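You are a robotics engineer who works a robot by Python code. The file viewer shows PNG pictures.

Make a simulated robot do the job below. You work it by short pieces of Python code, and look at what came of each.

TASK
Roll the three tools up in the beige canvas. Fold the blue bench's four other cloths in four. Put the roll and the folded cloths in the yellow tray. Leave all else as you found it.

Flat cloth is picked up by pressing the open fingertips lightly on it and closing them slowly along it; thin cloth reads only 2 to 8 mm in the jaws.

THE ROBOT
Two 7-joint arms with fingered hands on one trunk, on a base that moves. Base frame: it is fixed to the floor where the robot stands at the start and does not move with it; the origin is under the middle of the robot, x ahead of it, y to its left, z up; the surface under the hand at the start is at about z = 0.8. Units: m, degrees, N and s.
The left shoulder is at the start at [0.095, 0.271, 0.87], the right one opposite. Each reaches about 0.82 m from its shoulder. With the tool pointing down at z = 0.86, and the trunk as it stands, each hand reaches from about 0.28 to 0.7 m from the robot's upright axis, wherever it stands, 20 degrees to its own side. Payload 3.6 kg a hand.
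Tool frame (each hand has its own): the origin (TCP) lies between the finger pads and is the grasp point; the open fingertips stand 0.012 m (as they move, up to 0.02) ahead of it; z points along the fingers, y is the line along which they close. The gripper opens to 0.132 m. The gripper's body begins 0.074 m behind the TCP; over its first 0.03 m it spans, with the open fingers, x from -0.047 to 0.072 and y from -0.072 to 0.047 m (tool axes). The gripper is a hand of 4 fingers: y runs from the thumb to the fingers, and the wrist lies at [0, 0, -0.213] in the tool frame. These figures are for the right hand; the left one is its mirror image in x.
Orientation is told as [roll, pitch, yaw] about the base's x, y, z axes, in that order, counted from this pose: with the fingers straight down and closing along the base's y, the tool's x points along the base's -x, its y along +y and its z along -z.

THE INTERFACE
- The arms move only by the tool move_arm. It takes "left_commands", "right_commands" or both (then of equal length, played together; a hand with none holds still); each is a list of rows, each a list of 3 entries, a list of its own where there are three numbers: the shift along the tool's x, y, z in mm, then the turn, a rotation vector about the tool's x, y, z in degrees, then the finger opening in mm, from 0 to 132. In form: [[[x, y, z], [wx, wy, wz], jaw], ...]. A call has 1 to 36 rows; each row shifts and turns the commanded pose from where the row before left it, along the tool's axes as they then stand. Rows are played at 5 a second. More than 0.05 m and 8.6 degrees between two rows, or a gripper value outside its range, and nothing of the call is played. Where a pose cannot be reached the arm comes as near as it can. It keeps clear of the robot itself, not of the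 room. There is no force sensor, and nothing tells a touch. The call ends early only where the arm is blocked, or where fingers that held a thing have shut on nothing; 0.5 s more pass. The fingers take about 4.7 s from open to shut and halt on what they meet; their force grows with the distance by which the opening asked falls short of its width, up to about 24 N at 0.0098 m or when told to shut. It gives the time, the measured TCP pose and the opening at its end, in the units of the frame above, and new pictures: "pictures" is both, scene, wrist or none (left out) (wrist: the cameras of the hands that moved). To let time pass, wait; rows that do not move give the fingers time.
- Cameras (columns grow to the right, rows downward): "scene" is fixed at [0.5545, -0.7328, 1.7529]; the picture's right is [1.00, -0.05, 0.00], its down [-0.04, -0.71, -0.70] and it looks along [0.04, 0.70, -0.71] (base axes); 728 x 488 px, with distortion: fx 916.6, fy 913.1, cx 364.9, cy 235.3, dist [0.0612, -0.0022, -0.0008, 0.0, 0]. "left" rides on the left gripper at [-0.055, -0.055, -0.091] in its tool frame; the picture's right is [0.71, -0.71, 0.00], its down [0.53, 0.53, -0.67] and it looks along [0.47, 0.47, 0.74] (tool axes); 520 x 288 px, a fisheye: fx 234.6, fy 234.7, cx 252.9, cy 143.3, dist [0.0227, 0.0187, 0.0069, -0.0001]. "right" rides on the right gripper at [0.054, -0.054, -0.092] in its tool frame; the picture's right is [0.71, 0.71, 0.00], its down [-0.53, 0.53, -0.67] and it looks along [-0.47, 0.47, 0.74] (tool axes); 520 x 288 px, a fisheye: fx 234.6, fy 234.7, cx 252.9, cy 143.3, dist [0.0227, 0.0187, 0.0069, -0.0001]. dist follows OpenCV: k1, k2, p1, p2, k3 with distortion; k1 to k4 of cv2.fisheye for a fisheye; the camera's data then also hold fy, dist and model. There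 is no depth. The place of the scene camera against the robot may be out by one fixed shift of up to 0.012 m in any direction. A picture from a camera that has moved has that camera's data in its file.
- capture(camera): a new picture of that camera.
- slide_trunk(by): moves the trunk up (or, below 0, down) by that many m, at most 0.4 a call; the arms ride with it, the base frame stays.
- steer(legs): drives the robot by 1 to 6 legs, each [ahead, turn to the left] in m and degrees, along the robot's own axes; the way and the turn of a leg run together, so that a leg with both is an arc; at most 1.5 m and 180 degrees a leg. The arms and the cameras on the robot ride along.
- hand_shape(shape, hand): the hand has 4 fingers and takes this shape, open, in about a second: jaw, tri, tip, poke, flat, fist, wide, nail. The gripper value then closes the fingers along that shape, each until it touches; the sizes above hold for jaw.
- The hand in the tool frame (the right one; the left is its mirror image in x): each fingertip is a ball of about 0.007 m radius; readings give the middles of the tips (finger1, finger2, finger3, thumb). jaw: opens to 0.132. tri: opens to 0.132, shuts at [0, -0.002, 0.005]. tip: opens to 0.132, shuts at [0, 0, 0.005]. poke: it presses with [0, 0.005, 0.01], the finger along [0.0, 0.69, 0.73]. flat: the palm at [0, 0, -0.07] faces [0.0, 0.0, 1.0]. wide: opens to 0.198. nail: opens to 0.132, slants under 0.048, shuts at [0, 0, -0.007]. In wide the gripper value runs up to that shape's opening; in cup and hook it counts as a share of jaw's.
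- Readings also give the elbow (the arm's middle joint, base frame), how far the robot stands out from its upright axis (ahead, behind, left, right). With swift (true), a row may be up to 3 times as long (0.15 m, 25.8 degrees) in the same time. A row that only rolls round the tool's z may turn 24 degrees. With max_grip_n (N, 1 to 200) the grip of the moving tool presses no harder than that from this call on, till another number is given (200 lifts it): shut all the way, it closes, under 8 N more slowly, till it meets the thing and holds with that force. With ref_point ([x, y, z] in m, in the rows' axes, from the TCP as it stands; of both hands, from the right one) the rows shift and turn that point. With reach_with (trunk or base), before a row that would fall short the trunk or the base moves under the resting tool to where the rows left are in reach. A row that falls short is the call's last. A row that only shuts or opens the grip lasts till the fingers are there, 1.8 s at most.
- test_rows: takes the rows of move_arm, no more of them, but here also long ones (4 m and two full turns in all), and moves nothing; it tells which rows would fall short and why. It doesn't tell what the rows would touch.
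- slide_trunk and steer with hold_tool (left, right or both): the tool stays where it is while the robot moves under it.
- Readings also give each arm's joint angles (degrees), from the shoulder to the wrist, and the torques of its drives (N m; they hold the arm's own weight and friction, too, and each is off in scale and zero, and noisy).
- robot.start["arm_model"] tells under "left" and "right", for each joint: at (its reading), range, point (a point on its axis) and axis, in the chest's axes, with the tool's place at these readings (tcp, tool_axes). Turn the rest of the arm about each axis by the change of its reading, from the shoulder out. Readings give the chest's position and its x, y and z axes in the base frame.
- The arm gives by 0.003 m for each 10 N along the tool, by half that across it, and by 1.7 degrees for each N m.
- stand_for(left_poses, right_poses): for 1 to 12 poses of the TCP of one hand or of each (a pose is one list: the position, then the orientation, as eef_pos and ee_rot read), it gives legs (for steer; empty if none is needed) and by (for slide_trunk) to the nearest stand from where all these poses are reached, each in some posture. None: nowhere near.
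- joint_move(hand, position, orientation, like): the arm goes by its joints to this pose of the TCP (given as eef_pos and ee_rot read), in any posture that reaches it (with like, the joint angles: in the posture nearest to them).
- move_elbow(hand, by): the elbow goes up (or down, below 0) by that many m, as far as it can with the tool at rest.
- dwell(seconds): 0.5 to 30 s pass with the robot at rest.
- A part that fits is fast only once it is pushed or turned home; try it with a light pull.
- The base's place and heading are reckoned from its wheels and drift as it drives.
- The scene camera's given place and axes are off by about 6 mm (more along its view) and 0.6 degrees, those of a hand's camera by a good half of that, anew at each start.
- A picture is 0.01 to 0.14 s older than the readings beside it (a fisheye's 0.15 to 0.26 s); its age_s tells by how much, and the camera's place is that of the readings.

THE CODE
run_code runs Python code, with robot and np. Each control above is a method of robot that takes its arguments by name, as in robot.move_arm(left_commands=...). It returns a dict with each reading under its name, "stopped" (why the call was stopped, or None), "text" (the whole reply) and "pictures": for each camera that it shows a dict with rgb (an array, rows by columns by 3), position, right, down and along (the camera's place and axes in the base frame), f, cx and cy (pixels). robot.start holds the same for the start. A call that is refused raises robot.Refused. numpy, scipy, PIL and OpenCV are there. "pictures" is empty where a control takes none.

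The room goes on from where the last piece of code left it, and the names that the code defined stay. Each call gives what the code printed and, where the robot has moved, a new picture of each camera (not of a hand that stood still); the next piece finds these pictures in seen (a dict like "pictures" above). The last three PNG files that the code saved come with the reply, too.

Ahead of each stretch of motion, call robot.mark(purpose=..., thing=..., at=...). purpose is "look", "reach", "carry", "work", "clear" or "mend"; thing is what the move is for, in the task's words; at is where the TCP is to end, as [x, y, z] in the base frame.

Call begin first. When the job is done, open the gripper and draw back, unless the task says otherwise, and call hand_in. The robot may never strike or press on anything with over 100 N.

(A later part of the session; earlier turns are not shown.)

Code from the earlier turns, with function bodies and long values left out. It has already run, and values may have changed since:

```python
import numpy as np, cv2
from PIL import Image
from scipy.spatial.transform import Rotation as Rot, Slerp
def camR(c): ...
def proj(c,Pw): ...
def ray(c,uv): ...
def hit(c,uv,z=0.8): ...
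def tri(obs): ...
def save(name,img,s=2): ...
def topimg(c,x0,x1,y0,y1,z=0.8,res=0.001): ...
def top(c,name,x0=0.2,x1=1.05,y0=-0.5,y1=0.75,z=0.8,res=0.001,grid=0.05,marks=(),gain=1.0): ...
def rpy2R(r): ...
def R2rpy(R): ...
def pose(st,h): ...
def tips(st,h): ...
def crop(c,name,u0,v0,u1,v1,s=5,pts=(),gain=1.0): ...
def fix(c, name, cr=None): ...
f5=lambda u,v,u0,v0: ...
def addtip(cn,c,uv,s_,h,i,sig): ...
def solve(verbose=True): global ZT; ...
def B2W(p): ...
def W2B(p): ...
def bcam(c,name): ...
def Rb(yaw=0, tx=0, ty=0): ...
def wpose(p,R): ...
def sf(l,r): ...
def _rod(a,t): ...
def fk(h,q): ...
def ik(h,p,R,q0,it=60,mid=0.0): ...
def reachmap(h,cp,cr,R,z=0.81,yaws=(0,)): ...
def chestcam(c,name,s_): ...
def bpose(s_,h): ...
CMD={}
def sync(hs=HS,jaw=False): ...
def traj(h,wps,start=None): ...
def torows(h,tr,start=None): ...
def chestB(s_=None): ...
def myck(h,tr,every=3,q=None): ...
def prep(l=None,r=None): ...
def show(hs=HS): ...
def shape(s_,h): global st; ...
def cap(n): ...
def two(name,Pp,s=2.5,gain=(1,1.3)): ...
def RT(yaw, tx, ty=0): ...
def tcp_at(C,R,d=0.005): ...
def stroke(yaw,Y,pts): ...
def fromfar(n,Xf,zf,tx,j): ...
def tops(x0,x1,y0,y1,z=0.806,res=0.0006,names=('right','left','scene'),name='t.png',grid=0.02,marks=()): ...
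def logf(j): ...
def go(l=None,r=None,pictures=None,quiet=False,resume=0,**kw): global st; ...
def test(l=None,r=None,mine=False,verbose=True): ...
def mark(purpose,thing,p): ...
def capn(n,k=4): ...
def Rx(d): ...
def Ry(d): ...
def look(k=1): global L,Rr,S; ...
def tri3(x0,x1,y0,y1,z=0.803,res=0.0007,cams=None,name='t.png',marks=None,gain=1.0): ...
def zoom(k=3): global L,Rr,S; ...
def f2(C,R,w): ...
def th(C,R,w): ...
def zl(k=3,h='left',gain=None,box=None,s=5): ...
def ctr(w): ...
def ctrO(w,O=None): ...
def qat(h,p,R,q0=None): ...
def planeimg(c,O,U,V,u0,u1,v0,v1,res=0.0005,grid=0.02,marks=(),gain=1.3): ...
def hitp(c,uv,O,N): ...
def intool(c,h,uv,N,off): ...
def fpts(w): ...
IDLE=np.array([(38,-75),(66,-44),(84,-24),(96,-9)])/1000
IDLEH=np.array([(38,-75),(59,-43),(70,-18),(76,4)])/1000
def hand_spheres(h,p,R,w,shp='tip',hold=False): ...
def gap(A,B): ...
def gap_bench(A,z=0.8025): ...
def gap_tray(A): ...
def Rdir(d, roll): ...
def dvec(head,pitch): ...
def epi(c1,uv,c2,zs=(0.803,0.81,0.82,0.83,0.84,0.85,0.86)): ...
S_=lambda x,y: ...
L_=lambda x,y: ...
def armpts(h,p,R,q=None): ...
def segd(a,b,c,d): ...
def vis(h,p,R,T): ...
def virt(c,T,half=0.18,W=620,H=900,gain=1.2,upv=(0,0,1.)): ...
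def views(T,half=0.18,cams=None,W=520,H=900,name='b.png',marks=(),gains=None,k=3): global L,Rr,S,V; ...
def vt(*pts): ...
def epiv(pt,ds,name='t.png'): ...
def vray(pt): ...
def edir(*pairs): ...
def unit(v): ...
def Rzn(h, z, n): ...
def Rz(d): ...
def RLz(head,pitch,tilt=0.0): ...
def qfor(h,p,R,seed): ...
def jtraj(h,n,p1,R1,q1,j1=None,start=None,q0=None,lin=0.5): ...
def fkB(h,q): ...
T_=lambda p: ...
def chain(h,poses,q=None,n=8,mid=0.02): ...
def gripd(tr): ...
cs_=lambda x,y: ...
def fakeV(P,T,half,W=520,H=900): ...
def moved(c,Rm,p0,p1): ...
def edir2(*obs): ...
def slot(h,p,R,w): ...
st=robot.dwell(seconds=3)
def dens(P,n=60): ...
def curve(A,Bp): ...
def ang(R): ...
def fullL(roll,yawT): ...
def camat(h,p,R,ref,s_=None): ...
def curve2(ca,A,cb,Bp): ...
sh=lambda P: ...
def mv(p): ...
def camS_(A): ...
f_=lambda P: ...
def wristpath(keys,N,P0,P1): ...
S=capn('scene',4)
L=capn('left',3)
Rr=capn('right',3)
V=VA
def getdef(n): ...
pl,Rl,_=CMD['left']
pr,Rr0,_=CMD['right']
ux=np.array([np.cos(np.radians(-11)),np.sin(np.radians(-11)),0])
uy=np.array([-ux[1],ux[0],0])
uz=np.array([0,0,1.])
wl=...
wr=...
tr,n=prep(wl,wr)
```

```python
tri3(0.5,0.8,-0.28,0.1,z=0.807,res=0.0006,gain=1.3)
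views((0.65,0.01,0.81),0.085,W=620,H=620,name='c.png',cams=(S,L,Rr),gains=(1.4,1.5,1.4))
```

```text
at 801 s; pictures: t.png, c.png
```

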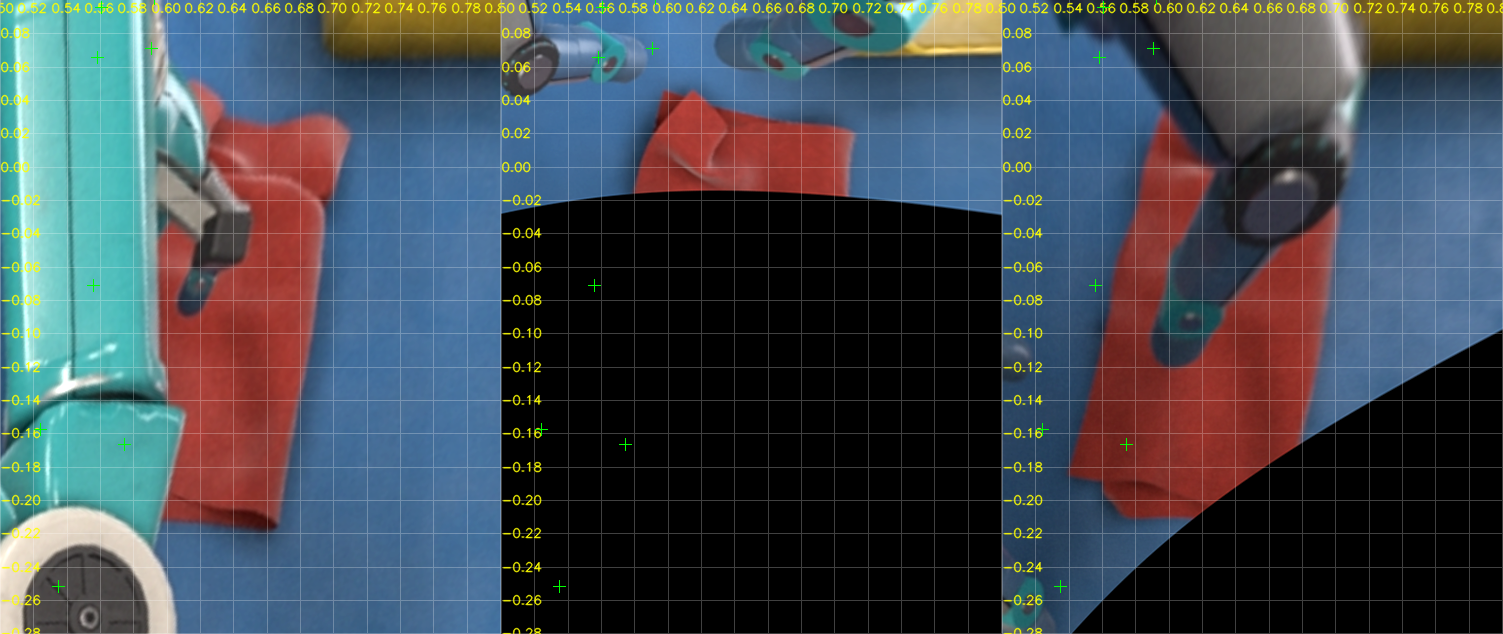

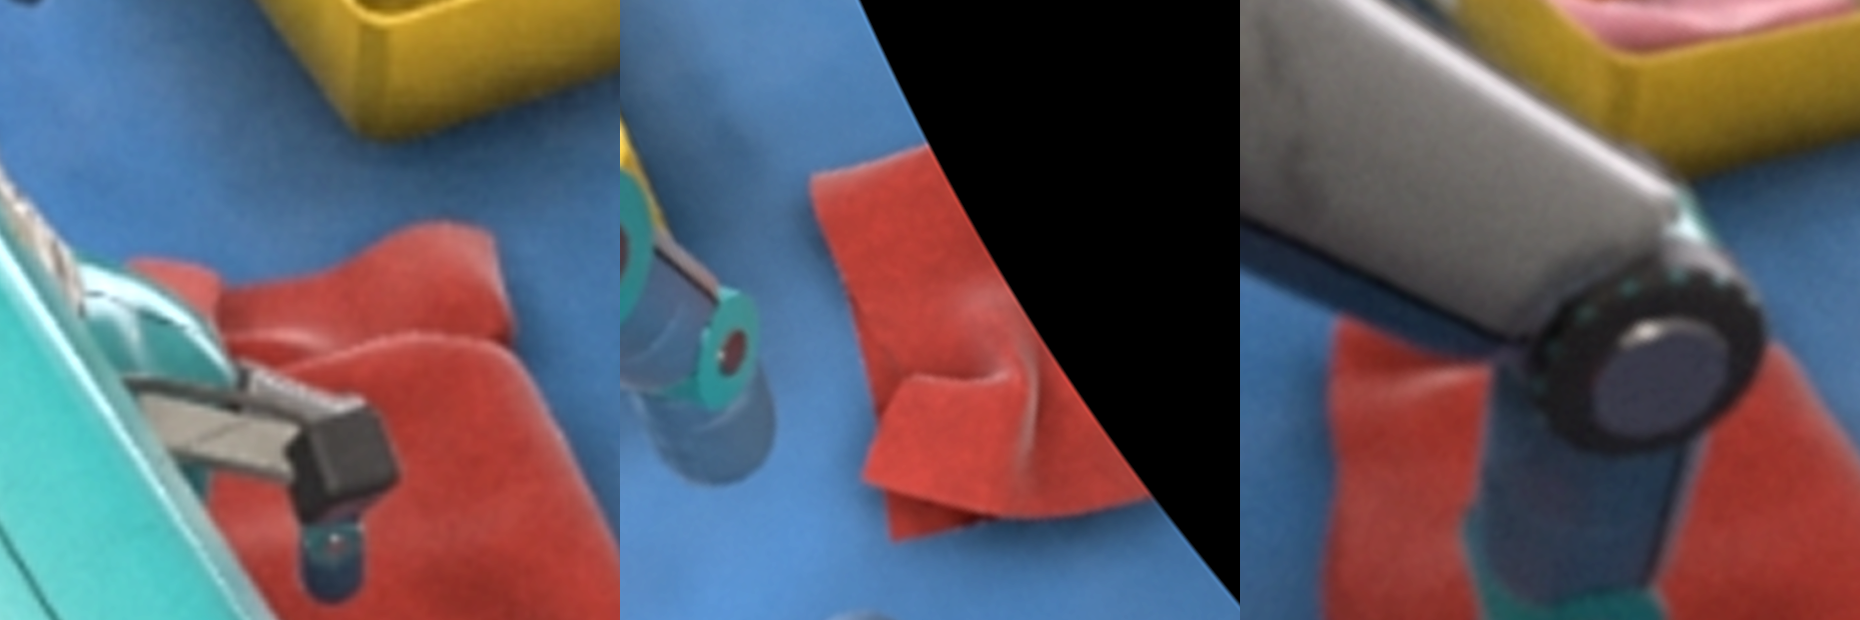

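```python
print(fpts(44),fpts(16),fpts(0),IDLE,IDLEH)
for yaw in (100,105,108,112):
    B=hand_spheres('right',[0.693,-0.012,0.815],Rb(yaw,0,0),44,'tip'); print(yaw,'tray %.3f bench %.4f'%(gap_tray(B),gap_bench(B)))
RP=Rb(107,0,0); PP=np.array([0.693,-0.012,0.815])
wr=[(7,[0.625,-0.08,0.905],Rb(95,13,0),44),(7,[0.689,-0.016,0.862],Rb(106,1,0),44)]
wl=[(14,[0.56,0.17,0.935],Rb(-25,5,-52),44)]
tr,n=prep(wl,wr)
for i in range(0,n,2):
    A=hand_spheres('left',*tr['left'][i],'jaw'); B=hand_spheres('right',*tr['right'][i],'tip')
    print(i, 'gap %.3f bench %.3f %.3f tray %.3f %.3f'%(gap(A,B),gap_bench(A),gap_bench(B),gap_tray(A),gap_tray(B)))
_=test(wl,wr)
_=test(None,wr+[(5,PP,RP,44),(10,PP+[-0.012,0,0],RP,0),(10,PP+[-0.075,0,0.085],Rb(85,0,40),0)],mine=True)
```

```text
[[ 0.038  -0.075 ]
 [ 0.0533 -0.0377]
 [ 0.0388 -0.0156]
 [ 0.0289  0.0048]] [[ 0.038  -0.075 ]
 [ 0.0436 -0.036 ]
 [ 0.0262 -0.0159]
 [ 0.0147  0.0037]] [[ 0.038  -0.075 ]
 [ 0.038  -0.035 ]
 [ 0.019  -0.016 ]
 [ 0.0065  0.003 ]] [[ 0.038 -0.075]
 [ 0.066 -0.044]
 [ 0.084 -0.024]
 [ 0.096 -0.009]] [[ 0.038 -0.075]
 [ 0.059 -0.043]
 [ 0.07  -0.018]
 [ 0.076  0.004]]
100 tray -0.000 bench 0.0007
105 tray 0.006 bench 0.0007
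108 tray 0.009 bench 0.0007
112 tray 0.015 bench 0.0007
0 gap 0.115 bench 0.070 0.077 tray 0.095 0.180
2 gap 0.103 bench 0.075 0.079 tray 0.097 0.153
4 gap 0.095 bench 0.082 0.082 tray 0.101 0.122
6 gap 0.091 bench 0.089 0.084 tray 0.106 0.096
8 gap 0.095 bench 0.096 0.079 tray 0.110 0.071
10 gap 0.105 bench 0.100 0.064 tray 0.112 0.045
12 gap 0.117 bench 0.102 0.051 tray 0.114 0.026
left rows 14 max step 8.5 mm 3.0 deg
right rows 14 max step 19.0 mm 2.8 deg
every row is in reach
left fingertips at the last pose, as now bent (base frame): [[0.479, 0.367, 0.943], [0.463, 0.381, 0.917], [0.436, 0.361, 0.924], [0.452, 0.346, 0.951]]
right fingertips at the last pose, as now bent (base frame): [[0.702, 0.172, 0.866], [0.624, 0.226, 0.856], [0.59, 0.316, 0.867], [0.669, 0.261, 0.857]]
right rows 39 max step 19.0 mm 5.5 deg
r 0 [ 0.553 -0.154  0.902] [ 68.  47. -65. 130.  55. -96. -82.] elbow [ 0.46 -0.44  1.08] 
r 3 [ 0.588 -0.118  0.904] [ 80.  43. -74. 116.  66. -86. -89.] elbow [ 0.48 -0.41  1.12] 
r 6 [ 0.625 -0.08   0.905] [  87.   36.  -79.   98.   77.  -81. -103.] elbow [ 0.5  -0.36  1.15] 
r 9 [ 0.659 -0.046  0.894] [  90.   26.  -81.   79.   85.  -79. -119.] elbow [ 0.51 -0.31  1.14] 
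r 12 [ 0.686 -0.019  0.87 ] [  89.   15.  -81.   57.   90.  -80. -136.] elbow [ 0.5  -0.25  1.12] 
r 15 [ 0.691 -0.014  0.84 ] [  87.   10.  -81.   47.   90.  -79. -143.] elbow [ 0.5  -0.23  1.1 ] 
r 18 [ 0.693 -0.012  0.815] [  85.    7.  -81.   42.   88.  -78. -146.] elbow [ 0.49 -0.21  1.09] 
r 21 [ 0.692 -0.012  0.815] [  84.    7.  -80.   43.   87.  -79. -145.] elbow [ 0.49 -0.22  1.09] 
r 24 [ 0.688 -0.012  0.815] [  84.    8.  -80.   45.   87.  -79. -144.] elbow [ 0.49 -0.22  1.09] 
r 27 [ 0.683 -0.012  0.815] [  84.    9.  -80.   47.   87.  -79. -142.] elbow [ 0.5  -0.23  1.09] 
r 30 [ 0.673 -0.012  0.823] [  82.   15.  -78.   57.   88.  -76. -137.] elbow [ 0.5  -0.26  1.09] 
r 33 [ 0.65  -0.012  0.853] [  77.   26.  -72.   74.   90.  -70. -127.] elbow [ 0.5  -0.32  1.08] 
r 36 [ 0.627 -0.012  0.887] [  71.   34.  -65.   88.   92.  -62. -118.] elbow [ 0.48 -0.38  1.06] 
r 38 [ 0.618 -0.012  0.9  ] [  67.   37.  -61.   93.   92.  -58. -114.] elbow [ 0.47 -0.4   1.05] 
every row is in reach
right fingertips at the last pose, as now bent (base frame): [[0.598, 0.152, 0.845], [0.551, 0.215, 0.897], [0.561, 0.285, 0.963], [0.605, 0.232, 0.894]]
at 801 s; pictures: scene
```

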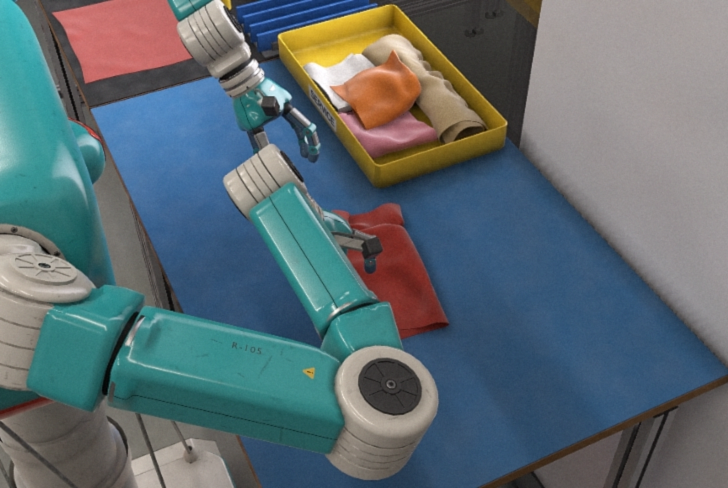

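```python
RP=Rb(112,0,0)
wr=[(7,[0.625,-0.08,0.905],Rb(98,13,0),44),(7,[0.688,-0.016,0.858],Rb(111,1,0),44)]
t_=test(wl,wr,verbose=False); assert 'every row is in reach' in t_
mark('reach','red cloth',PP); go(l=wl,r=wr)
views((0.665,0.0,0.82),0.10,W=620,H=620,name='c.png',k=4)
tri3(0.55,0.78,-0.12,0.1,z=0.81,res=0.00045,gain=1.3)
```

```text
t 804.6
left p [0.5608 0.171  0.9371] err mm [0.8 1.  2.1] deg [-0.2 -0.1  0.1] w 0.0433 jaw q [ 70.  79. -81. 116. 136. -34.  84.] tau [11.39, 4.23, 5.35, -0.89, 0.14, 0.15, 0.08]
right p [ 0.6891 -0.0163  0.8577] err mm [ 1.1 -0.3 -0.3] deg [-0.1  0.   0.1] w 0.0451 tip q [  81.   10.  -64.   52.   73.  -89. -146.] tau [16.42, 4.63, 3.95, 2.18, -0.21, 0.01, -0.06]
at 805 s; pictures: scene, right, left, c.png, t.png
```

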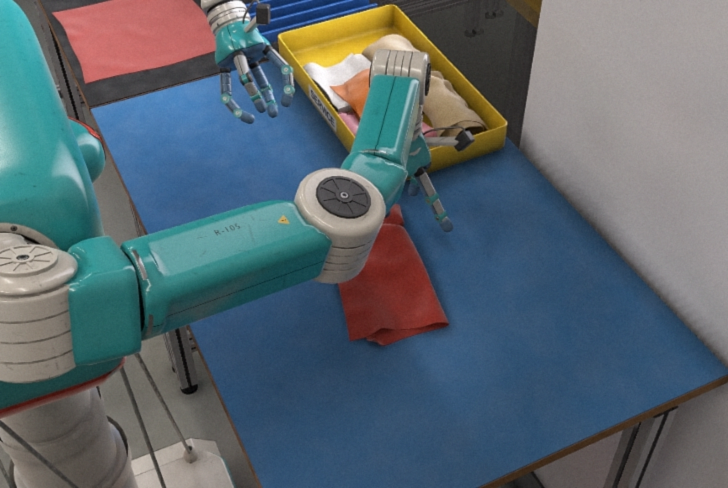

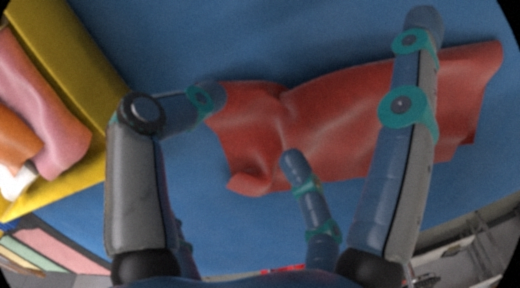

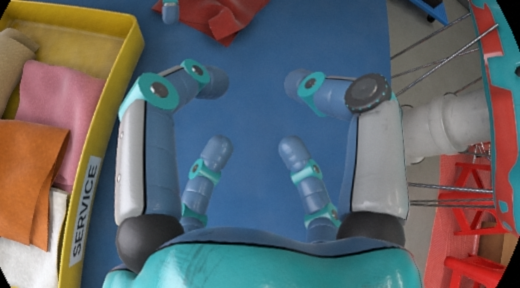

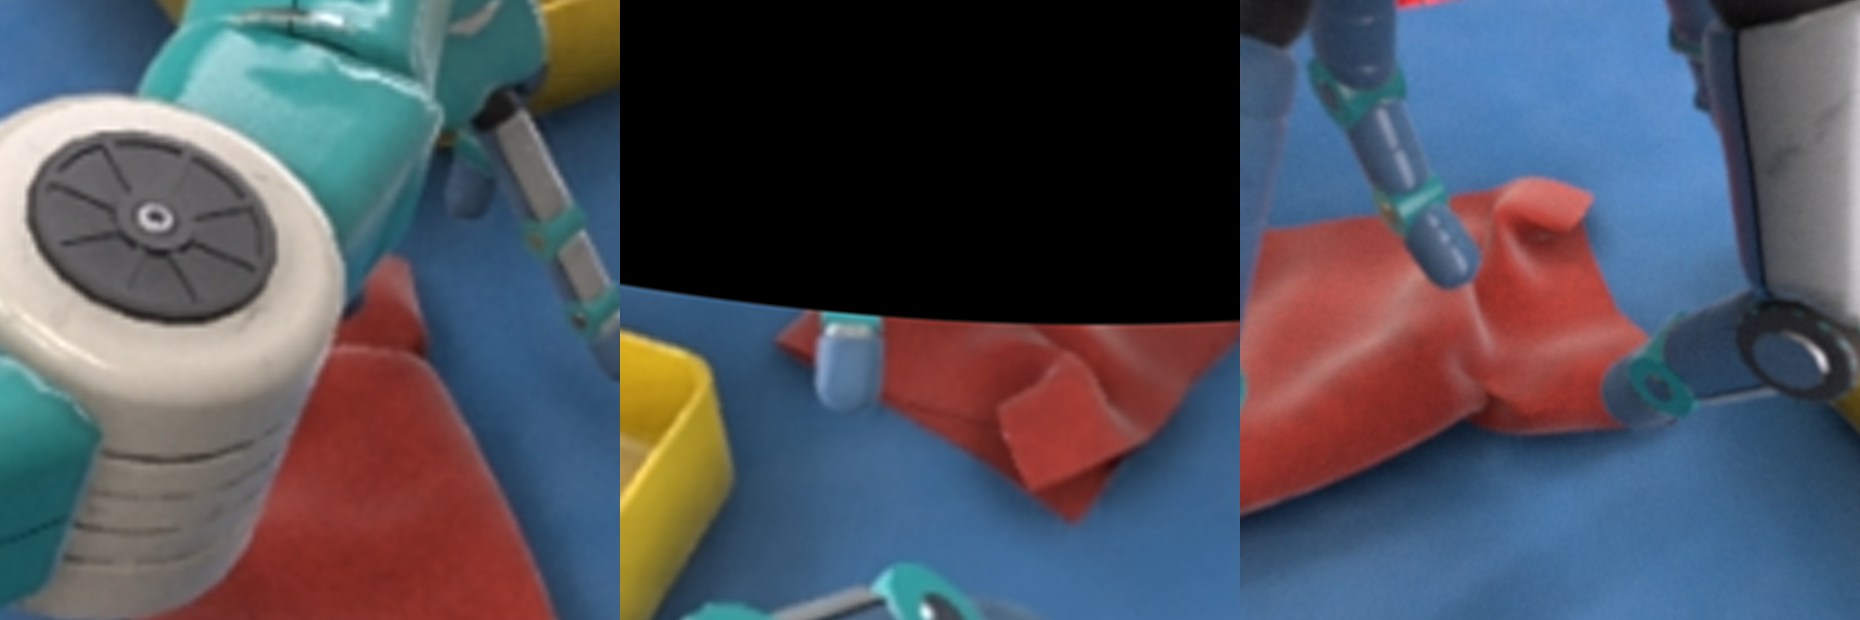

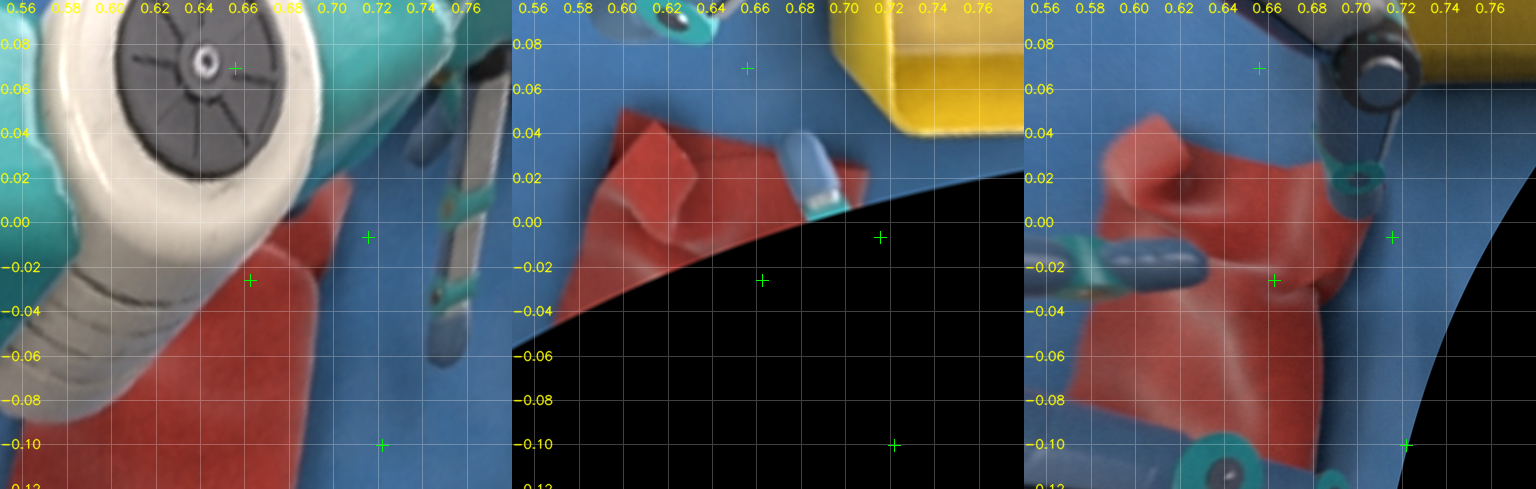

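```python
PP=np.array([0.692,-0.006,0.815]); cd=np.array([np.cos(np.radians(22)),np.sin(np.radians(22)),0])
w1=[(5,PP,RP,44)]; w2=[(8,PP-0.009*cd,RP,16)]; w3=[(5,PP-0.012*cd,RP,0)]
tr,n=prep(None,w1+w2+w3)
print(min(gap_tray(hand_spheres('right',*x,'tip')) for x in tr['right']))
t_=test(None,w1+w2+w3,verbose=False); assert 'every row is in reach' in t_
mark('reach','red cloth',PP); go(r=w1,max_grip_n=6); go(r=w2,max_grip_n=6); go(r=w3,max_grip_n=8)
views((0.675,0.0,0.815),0.07,W=620,H=620,name='c.png',k=4)
```

```text
0.012539496500128
t 806.1
right p [ 0.6932 -0.0064  0.8152] err mm [ 1.2 -0.4  0.2] deg [-0.4 -0.1  0.2] w 0.0451 tip q [  80.    4.  -66.   40.   72.  -85. -152.] tau [15.87, 3.92, 3.12, 2.24, -0.15, 0.1, -0.08]
t 808.8
right p [ 0.6848 -0.0095  0.8144] err mm [ 1.1 -0.2 -0.6] deg [-0.4 -0.2  0.2] w 0.0174 tip q [  78.    6.  -66.   46.   72.  -86. -149.] tau [16.31, 3.71, 3.89, 1.99, -0.07, 0.03, -0.12]
t 810.3
right p [ 0.6827 -0.0108  0.8148] err mm [ 1.8 -0.3 -0.2] deg [-0.3 -0.1  0.2] w 0.0114 tip q [  78.    7.  -66.   48.   72.  -86. -148.] tau [16.03, 3.71, 3.71, 1.75, -0.04, -0.07, -0.12]
at 810 s; pictures: scene, right, c.png
```

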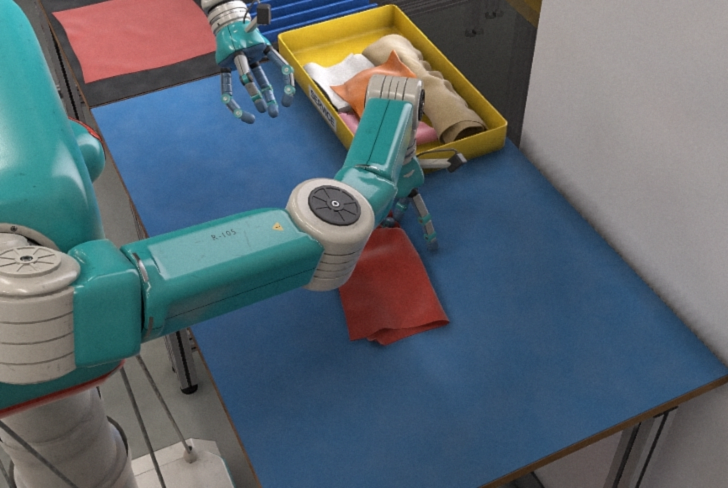

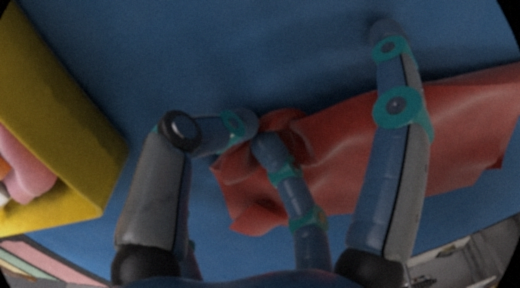

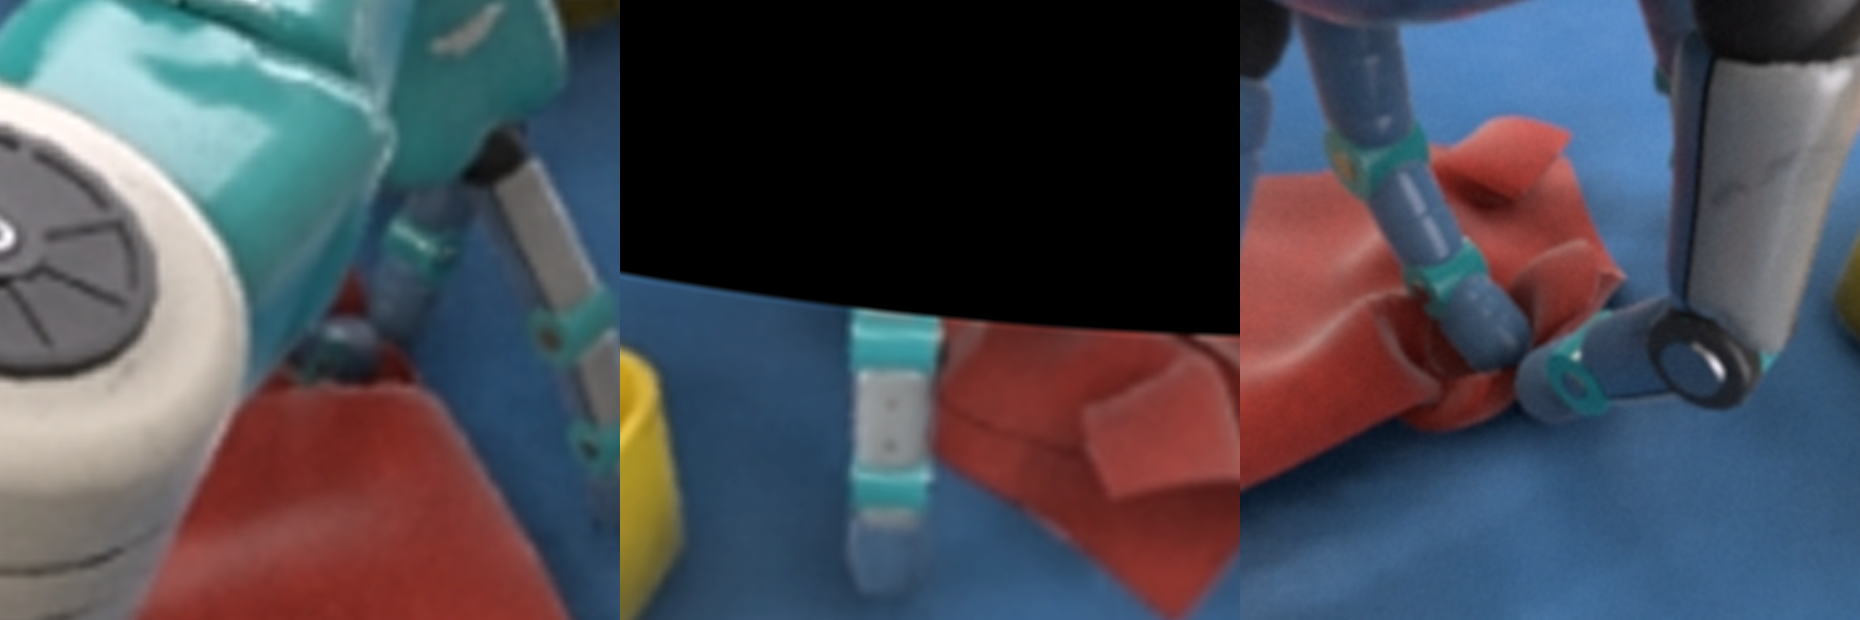

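```python
p0=CMD['right'][0].copy()
w4=[(3,p0,RP,0)]
w5=[(4,p0+[-0.008,0,0.022],Rb(108,0,6),0),(9,[0.635,-0.012,0.90],Rb(88,0,40),0)]
tr,n=prep(None,w4+w5)
A=hand_spheres('left',*CMD['left'],'jaw')
print(min(gap_tray(hand_spheres('right',*x,'tip',True)) for x in tr['right']),min(gap_bench(hand_spheres('right',*x,'tip',True)) for x in tr['right'][3:]),min(gap(A,hand_spheres('right',*x,'tip',True)) for x in tr['right']))
t_=test(None,w4+w5,verbose=False); assert 'every row is in reach' in t_
mark('work','red cloth',w5[-1][1]); go(r=w4,max_grip_n=24); go(r=w5)
views((0.60,0.0,0.86),0.11,W=620,H=620,name='c.png',k=4)
```

```text
0.025298391975929223 0.0025141487184102695 0.10503910567834791
t 811.3
right p [ 0.6827 -0.0109  0.8148] err mm [ 1.8 -0.5 -0.2] deg [-0.4 -0.2  0.1] w 0.0114 tip q [  78.    7.  -66.   48.   72.  -86. -148.] tau [16.01, 3.15, 3.82, 2.3, -0.01, -0.01, -0.09]
t 814.4
right p [ 0.6361 -0.0125  0.9001] err mm [ 1.1 -0.5  0.1] deg [-0.1  0.1  0.1] w 0.0114 tip q [  58.   28.  -44.   88.   81.  -73. -122.] tau [14.53, 3.88, 5.27, 3.19, 0.25, 0.3, -0.17]
at 815 s; pictures: scene, right, c.png
```

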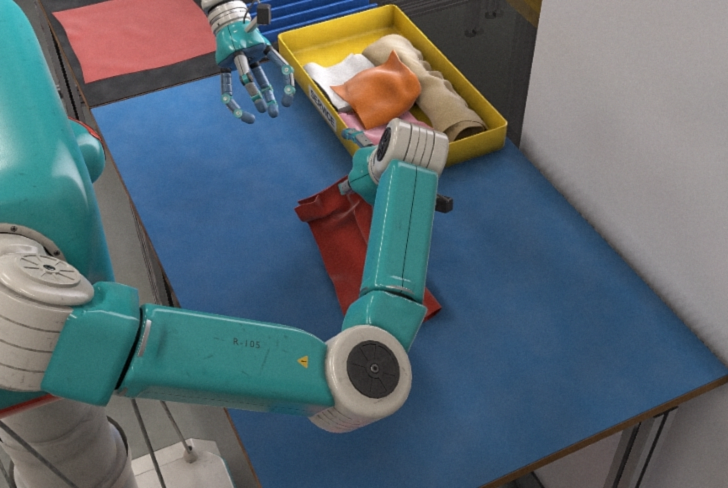

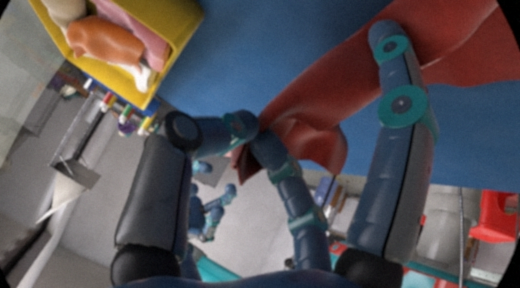

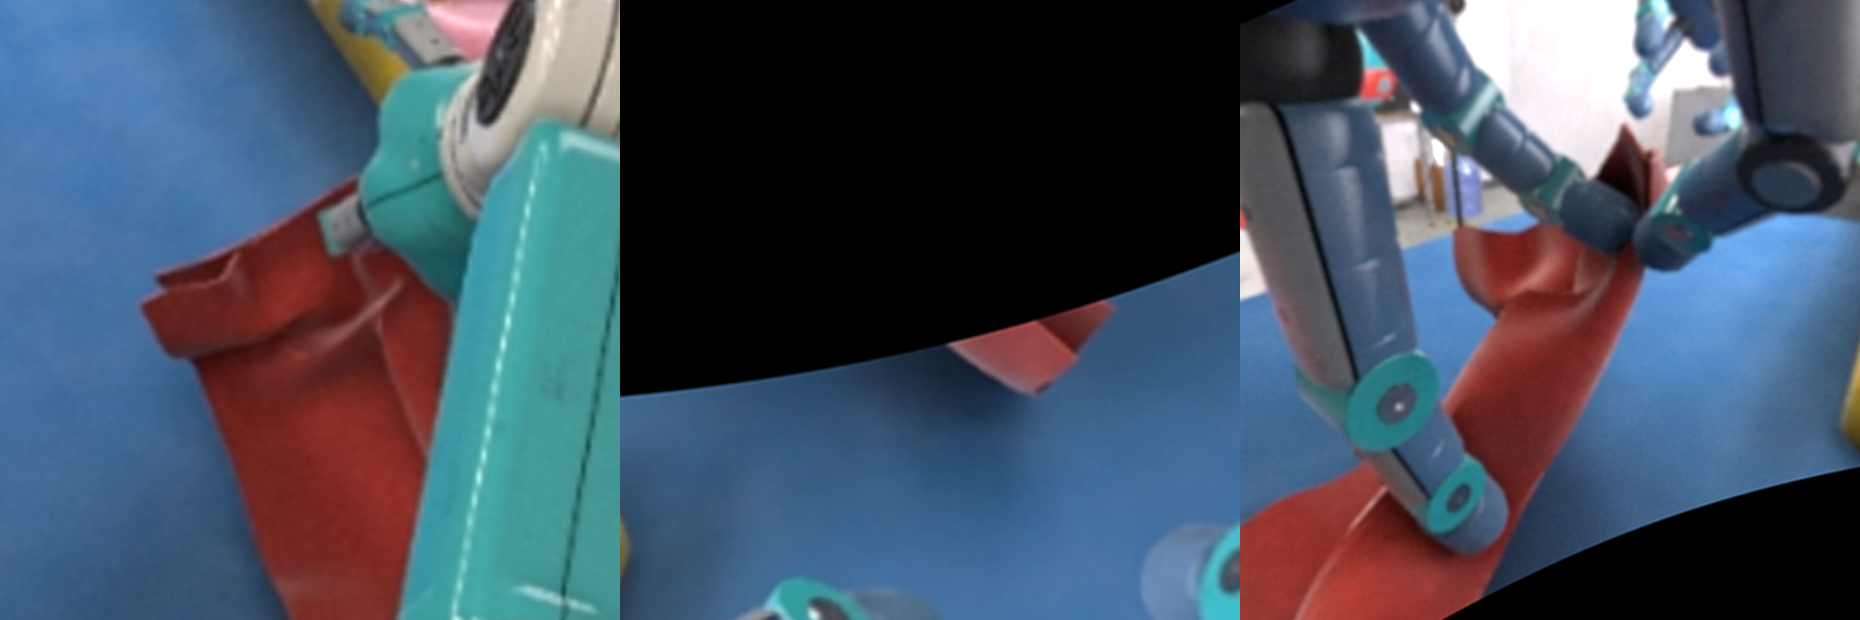

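```python
for a,b in [((141,303),(1455,229)),((157,274),(1455,229)),((175,355),(1490,308)),((141,303),(1113,308)),((157,274),(1077,352)),((157,274),(1035,394)),((141,303),(1077,352))]:
    print(a,b,vt(a,b))
print(W2B(tips(st,'right')))
views((0.585,0.01,0.89),0.075,W=620,H=620,name='c.png',k=6)
Image.fromarray(L['rgb']).resize((1560,864),Image.BICUBIC).save('l.png')
```

```text
(141, 303) (1455, 229) (array([0.5403, 0.0101, 0.8761]), array([0., 0.]))
(157, 274) (1455, 229) (array([0.5463, 0.0093, 0.8815]), array([0.005, 0.005]))
(175, 355) (1490, 308) (array([0.5539, 0.0148, 0.841 ]), array([0.0004, 0.0004]))
(141, 303) (1113, 308) (array([0.5396, 0.0099, 0.8764]), array([0.0006, 0.0006]))
(157, 274) (1077, 352) (array([0.5514, 0.0265, 0.8717]), array([0.0009, 0.0009]))
(157, 274) (1035, 394) (array([0.5595, 0.0372, 0.8608]), array([0.0032, 0.0032]))
(141, 303) (1077, 352) (array([0.5469, 0.0209, 0.8649]), array([0.0027, 0.0027]))
[[ 0.6334 -0.0677  0.8492]
 [ 0.6309 -0.0117  0.8997]
 [ 0.6397  0.0481  0.9465]
 [ 0.6439 -0.0112  0.8975]]
at 815 s; pictures: c.png, l.png
```

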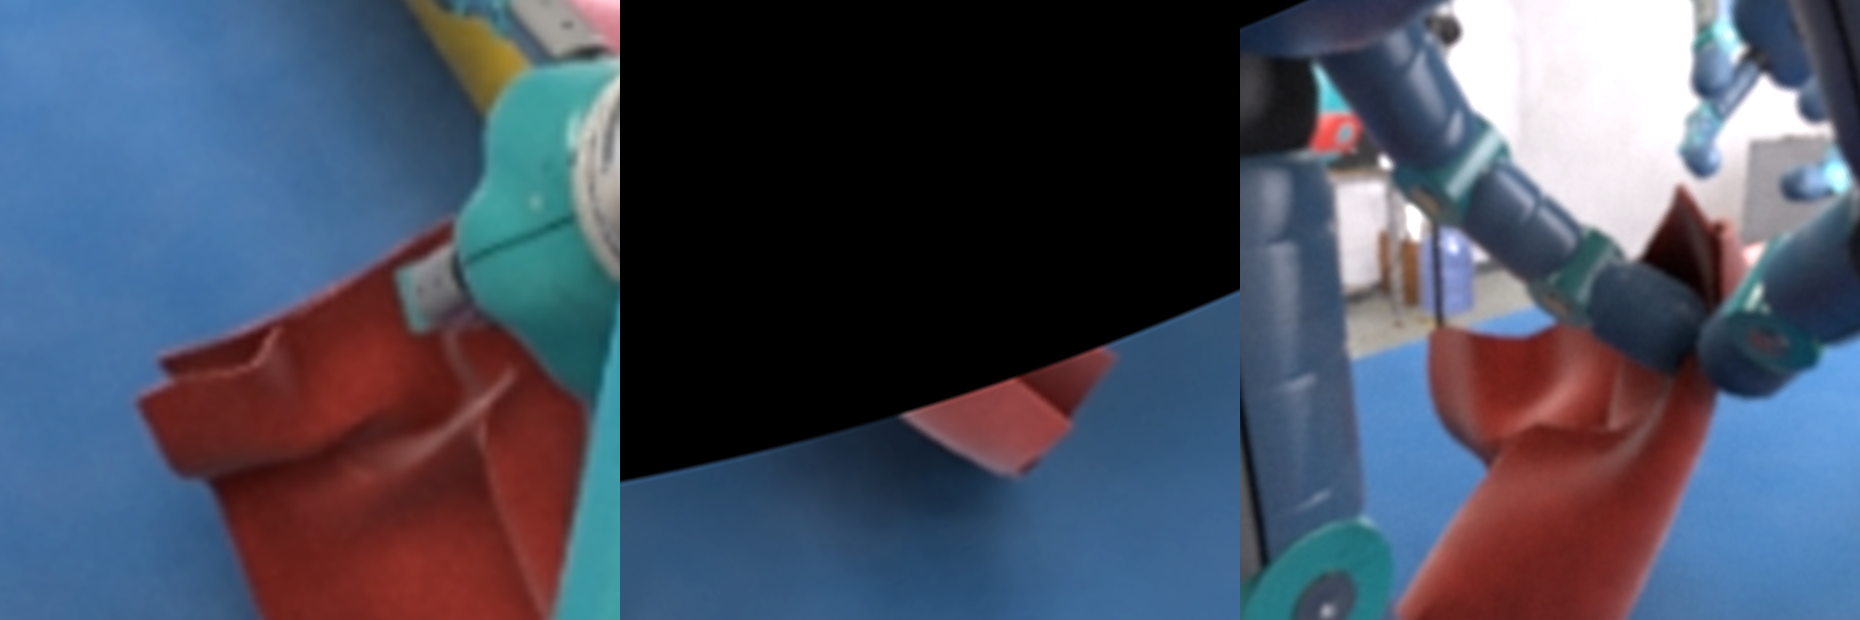

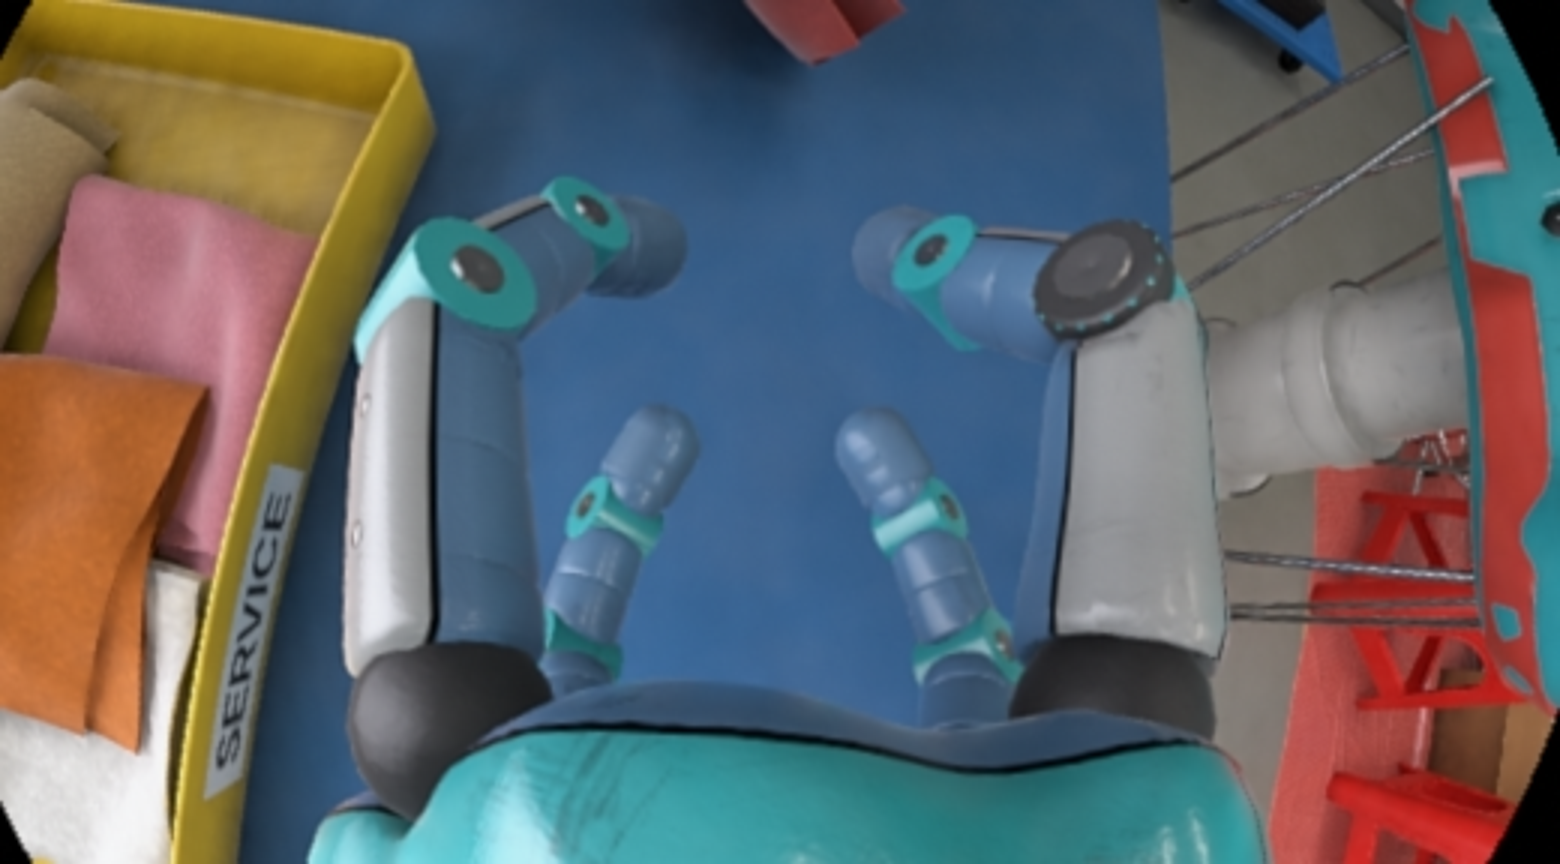

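```python
polyS=[(160,357),(215,337),(270,316),(330,287),(390,252),(450,217),(520,176),(560,152)]
print(curve([(1500,338),(1530,336),(1555,325),(1645,258),(1682,187),(1720,222)],polyS))
print(curve([(1433,330),(1470,333),(1500,338),(1530,336),(1555,325)],[(138,403),(180,385),(230,372),(260,362),(280,330),(330,295),(390,258)]))
print(curve([(1070,425),(1017,380)],polyS))
print(curve([(1070,425),(1030,472),(1005,474),(950,445),(905,415)],[(160,357),(175,380),(200,440),(215,480)]))
print(curve([(1428,370),(1440,415),(1465,445),(1490,465)],[(138,403),(155,440),(175,470),(215,480)]))
print(curve([(1505,435),(1540,425),(1580,428),(1615,432),(1650,405)],[(215,480),(300,462),(345,430),(400,400),(440,385),(465,385)]))
print(curve([(1505,435),(1540,425),(1580,428),(1615,432),(1650,405)],[(330,490),(380,470),(430,435),(480,400),(515,375)]))
```

```text
(1500, 338) (array([0.5526, 0.0254, 0.8727]), array([0.0001, 0.0001]))
(1530, 336) (array([0.5666, 0.0231, 0.8768]), array([0., 0.]))
(1555, 325) (array([0.579, 0.019, 0.883]), array([0.0001, 0.0001]))
(1645, 258) (array([0.6121, 0.0087, 0.9061]), array([0.0001, 0.0001]))
(1682, 187) (array([ 0.6256, -0.0009,  0.9222]), array([0.0001, 0.0001]))
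(1720, 222) (array([0.6297, 0.0066, 0.9155]), array([0.0001, 0.0001]))
[[ 0.5526  0.0254  0.8727]
 [ 0.5666  0.0231  0.8768]
 [ 0.579   0.019   0.883 ]
 [ 0.6121  0.0087  0.9061]
 [ 0.6256 -0.0009  0.9222]
 [ 0.6297  0.0066  0.9155]]
(1433, 330) (array([0.5437, 0.0077, 0.8776]), array([0., 0.]))
(1470, 333) (array([0.5604, 0.0063, 0.8802]), array([0., 0.]))
(1500, 338) (array([0.5709, 0.0068, 0.8808]), array([0.0001, 0.0001]))
(1530, 336) (array([0.5765, 0.0122, 0.8812]), array([0., 0.]))
(1555, 325) (array([0.5832, 0.0139, 0.8849]), array([0.0001, 0.0001]))
[[0.5437 0.0077 0.8776]
 [0.5604 0.0063 0.8802]
 [0.5709 0.0068 0.8808]
 [0.5765 0.0122 0.8812]
 [0.5832 0.0139 0.8849]]
(1070, 425) (array([0.5516, 0.0278, 0.8703]), array([0.0009, 0.0009]))
(1017, 380) (array([0.5634, 0.0213, 0.8781]), array([0.0002, 0.0002]))
[[0.5516 0.0278 0.8703]
 [0.5634 0.0213 0.8781]]
(1070, 425) (array([0.5516, 0.0278, 0.8703]), array([0.0009, 0.0009]))
(1030, 472) (array([0.559 , 0.0261, 0.8508]), array([0., 0.]))
(1005, 474) (array([0.5631, 0.0149, 0.8366]), array([0.0014, 0.0014]))
(950, 445) (array([0.5701, 0.0123, 0.8417]), array([0.0097, 0.0097]))
(905, 415) (array([0.5758, 0.0079, 0.8458]), array([0.0166, 0.0166]))
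[[0.5516 0.0278 0.8703]
 [0.559  0.0261 0.8508]
 [0.5631 0.0149 0.8366]
 [0.5701 0.0123 0.8417]
 [0.5758 0.0079 0.8458]]
(1428, 370) (array([0.5427, 0.0061, 0.8659]), array([0.0001, 0.0001]))
(1440, 415) (array([0.5478, 0.0055, 0.8536]), array([0., 0.]))
(1465, 445) (array([0.5564, 0.0068, 0.8465]), array([0., 0.]))
(1490, 465) (array([0.5603, 0.0126, 0.8393]), array([0., 0.]))
[[0.5427 0.0061 0.8659]
 [0.5478 0.0055 0.8536]
 [0.5564 0.0068 0.8465]
 [0.5603 0.0126 0.8393]]
(1505, 435) (array([ 0.5859, -0.0072,  0.8636]), array([0., 0.]))
(1540, 425) (array([ 0.5982, -0.009 ,  0.8703]), array([0., 0.]))
(1580, 428) (array([ 0.6099, -0.0099,  0.8734]), array([0., 0.]))
(1615, 432) (array([ 0.6161, -0.0081,  0.8724]), array([0.0015, 0.0015]))
(1650, 405) (array([ 0.6199, -0.0064,  0.8754]), array([0.0057, 0.0057]))
[[ 0.5859 -0.0072  0.8636]
 [ 0.5982 -0.009   0.8703]
 [ 0.6099 -0.0099  0.8734]
 [ 0.6161 -0.0081  0.8724]
 [ 0.6199 -0.0064  0.8754]]
(1505, 435) (array([ 0.6043, -0.0261,  0.8759]), array([0.0001, 0.0001]))
(1540, 425) (array([ 0.6132, -0.0261,  0.8807]), array([0., 0.]))
(1580, 428) (array([ 0.6202, -0.0234,  0.8812]), array([0., 0.]))
(1615, 432) (array([ 0.626 , -0.0209,  0.8813]), array([0., 0.]))
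(1650, 405) (array([ 0.628 , -0.0173,  0.8827]), array([0.0037, 0.0037]))
[[ 0.6043 -0.0261  0.8759]
 [ 0.6132 -0.0261  0.8807]
 [ 0.6202 -0.0234  0.8812]
 [ 0.626  -0.0209  0.8813]
 [ 0.628  -0.0173  0.8827]]
at 815 s; pictures: none, as the robot has not moved
```

```python
def mesh(E,Bt,n=25,m=7):
    E=np.array(E);Bt=np.array(Bt); t=np.linspace(0,1,len(E)); u=np.linspace(0,1,n)
    Ei=np.array([np.interp(u,t,E[:,k]) for k in range(3)]).T; Bi=np.array([np.interp(u,t,Bt[:,k]) for k in range(3)]).T
    return np.vstack([Ei*(1-v)+Bi*v for v in np.linspace(0,1,m)])
EL=[(0.552,0.027,0.871),(0.567,0.023,0.877),(0.580,0.019,0.884),(0.596,0.014,0.895),(0.612,0.009,0.906),(0.628,0.004,0.918)]
BL=[(0.563,0.016,0.837),(0.578,0.010,0.846),(0.592,0.004,0.855),(0.607,-0.002,0.866),(0.62,-0.006,0.876),(0.636,-0.01,0.893)]
ET=[(0.540,0.010,0.876),(0.555,0.010,0.878),(0.568,0.011,0.880),(0.577,0.016,0.884),(0.596,0.011,0.895),(0.612,0.006,0.906)]
BT=[(0.556,0.007,0.846),(0.566,0.006,0.845),(0.578,0.003,0.851),(0.592,0.0,0.857),(0.607,-0.006,0.868),(0.62,-0.009,0.878)]
CL=np.vstack([mesh(EL,BL),mesh(ET,BT)]); CLs=(CL,np.full(len(CL),0.001))
B=hand_spheres('right',*bpose(st,'right')[:2],11,'tip',True)
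e_=unit([0.83,-0.24,0.49]); f_=unit([-0.29,0.32,0.90]); f_=unit(f_-e_*(f_@e_)); n_=np.cross(e_,f_)
G=np.array([0.589,0.0095,0.870])
def mk(x):
    hd,pt,rl,w,ah,ap,dn,de=x
    z=dvec(hd,pt); t=unit(e_-z*(e_@z)); n=np.cross(z,t); n=n if n@n_>0 else -n
    n=Rot.from_rotvec(np.radians(rl)*z).apply(n)
    return Rzn('left',z,n),w,dvec(ah,ap),G+n_*dn*1e-3+e_*de*1e-3
def score(x,verbose=False):
    R,w,a,g=mk(x); g1=g2=1
    for s in (0,0.01,0.02,0.03,0.045,0.06):
        A=hand_spheres('left',g-a*s,R,w,'jaw'); g1=min(g1,gap(A,B)); g2=min(g2,gap(A,CLs))
    # sides of the tips
    T=np.array([g+R@np.array([d[0]*(w/2+7)*1e-3,d[1]*(w/2+7)*1e-3,0.005]) for d in ((-1,0),(0,-1),(1,0),(0,1))]); sd=(T-G)@n_
    ok=min(sd[0],sd[1],-sd[2],-sd[3])
    if verbose: print(np.round(x,1),ang(R),'hand gap %.4f cloth gap %.4f side %.4f'%(g1,g2,ok),np.round(g,4),'tray %.3f'%gap_tray(hand_spheres('left',g,R,w,'jaw')))
    return min(g1-0.004,g2,ok-0.005)-0.00002*abs(x[2])-0.0001*abs(x[7])
rng=np.random.default_rng(0); lo=np.array([-110,25,-20,40,-110,25,-5,-10]); hi=np.array([-45,65,20,62,-35,75,5,6])
X=rng.uniform(lo,hi,(500,8)); sc=np.array([score(x) for x in X])
for it in range(6):
    b=X[np.argsort(-sc)[:15]]; Xn=np.clip(b[rng.integers(0,15,200)]+rng.normal(size=(200,8))*(hi-lo)*0.12*0.75**it,lo,hi); X=np.vstack([X,Xn]); sc=np.concatenate([sc,[score(x) for x in Xn]])
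for x in X[np.argsort(-sc)[:6]]: score(x,True)
```

```text
[-45.5  35.2  -7.8  57.1 -53.8  62.1   2.1  -5.6] [-56.  38. -39.] hand gap 0.0105 cloth gap 0.0064 side 0.0161 [0.5835 0.009  0.8676] tray 0.076
[-45.   39.9  -6.9  57.7 -58.6  62.5   3.1  -7.4] [-57.  35. -35.] hand gap 0.0106 cloth gap 0.0066 side 0.0167 [0.5816 0.0085 0.867 ] tray 0.078
[-45.   36.8  -8.6  57.7 -58.3  63.2   1.7  -6.8] [-55.  38. -38.] hand gap 0.0106 cloth gap 0.0065 side 0.0166 [0.5826 0.0096 0.867 ] tray 0.076
[-45.   38.8  -6.2  57.7 -62.7  64.    3.2  -7.4] [-58.  36. -36.] hand gap 0.0105 cloth gap 0.0065 side 0.0167 [0.5816 0.0084 0.867 ] tray 0.078
[-45.   38.9  -7.   56.1 -56.7  66.2   2.5  -7.5] [-57.  36. -36.] hand gap 0.0109 cloth gap 0.0065 side 0.0166 [0.5818 0.0091 0.8668] tray 0.078
[-46.4  38.1  -7.5  58.9 -59.2  63.7   2.5  -7.4] [-57.  36. -38.] hand gap 0.0105 cloth gap 0.0067 side 0.0167 [0.5819 0.009  0.8669] tray 0.076
at 815 s; pictures: none, as the robot has not moved
```

```python
for hmax in (-60,-70,-80):
    lo=np.array([-110,25,-20,40,-110,25,-5,-10]); hi=np.array([hmax,65,20,62,-35,75,5,6])
    X=rng.uniform(lo,hi,(300,8)); sc=np.array([score(x) for x in X])
    for it in range(6):
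        b=X[np.argsort(-sc)[:12]]; Xn=np.clip(b[rng.integers(0,12,150)]+rng.normal(size=(150,8))*(hi-lo)*0.12*0.75**it,lo,hi); X=np.vstack([X,Xn]); sc=np.concatenate([sc,[score(x) for x in Xn]])
    for x in X[np.argsort(-sc)[:2]]: score(x,True); print('  skew',np.degrees(np.arcsin(dvec(x[0],x[1])@e_)).round(1))
```

```text
[-60.   36.2  -3.6  62.  -39.9  54.6   4.4  -5.6] [-63.  27. -47.] hand gap 0.0090 cloth gap 0.0049 side 0.0149 [0.5827 0.0069 0.8681] tray 0.069
  skew 12.4
[-60.3  37.7  -6.2  62.  -57.9  58.4   3.6  -7. ] [-61.  26. -45.] hand gap 0.0094 cloth gap 0.0049 side 0.0149 [0.5818 0.008  0.8673] tray 0.069
  skew 11.1
[-70.   39.9 -13.1  54.9 -44.8  51.9   0.   -4.9] [-57.  17. -47.] hand gap 0.0072 cloth gap 0.0029 side 0.0134 [0.5849 0.0106 0.8676] tray 0.059
  skew 4.4
[-70.   41.2 -14.6  53.3 -54.6  53.3  -0.4  -6. ] [-56.  17. -46.] hand gap 0.0080 cloth gap 0.0029 side 0.0132 [0.5841 0.0113 0.8669] tray 0.060
  skew 3.5
[-80.   42.9 -10.4  62.  -90.8  58.7   4.  -10. ] [-63.   8. -46.] hand gap 0.0071 cloth gap 0.0032 side 0.0136 [0.5791 0.0083 0.8659] tray 0.057
  skew -3.2
[-80.   42.3  -8.6  61.8 -93.7  62.    4.8  -9.5] [-65.   8. -47.] hand gap 0.0070 cloth gap 0.0028 side 0.0133 [0.5793 0.0075 0.8663] tray 0.057
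  skew -2.8
at 815 s; pictures: none, as the robot has not moved
```

```python
xg=np.array([-65,38,-8,58,-58,57,2.5,-6.]); score(xg,True)
RG,wG,aG,gG=mk(xg)
pre=gG-aG*0.052
wl=[(7,[0.555,0.095,0.94],Rb(-45,15,-49),52),(7,pre,RG,wG)]
tr,n=prep(wl,None)
for i in range(0,n,1):
    A=hand_spheres('left',*tr['left'][i],'jaw'); print(i,'gap %.3f cloth %.3f'%(gap(A,B),gap(A,CLs)),end=' | ')
t_=test(wl+[(6,gG,RG,wG)],None,mine=False); print(pre)
```

```text
[-65.   38.   -8.   58.  -58.   57.    2.5  -6. ] [-61.  22. -47.] hand gap 0.0091 cloth gap 0.0023 side 0.0137 [0.583  0.0087 0.8675] tray 0.065
0 gap 0.103 cloth 0.133 | 1 gap 0.094 cloth 0.125 | 2 gap 0.085 cloth 0.117 | 3 gap 0.076 cloth 0.108 | 4 gap 0.067 cloth 0.099 | 5 gap 0.061 cloth 0.091 | 6 gap 0.057 cloth 0.082 | 7 gap 0.053 cloth 0.072 | 8 gap 0.050 cloth 0.061 | 9 gap 0.047 cloth 0.050 | 10 gap 0.044 cloth 0.038 | 11 gap 0.040 cloth 0.028 | 12 gap 0.036 cloth 0.020 | 13 gap 0.030 cloth 0.015 | left rows 20 max step 12.6 mm 4.0 deg
every row is in reach
left fingertips at the last pose, as now bent (base frame): [[0.555, 0.212, 0.889], [0.558, 0.245, 0.865], [0.526, 0.234, 0.844], [0.522, 0.202, 0.868]]
[0.568  0.0327 0.9111]
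at 815 s; pictures: scene
```

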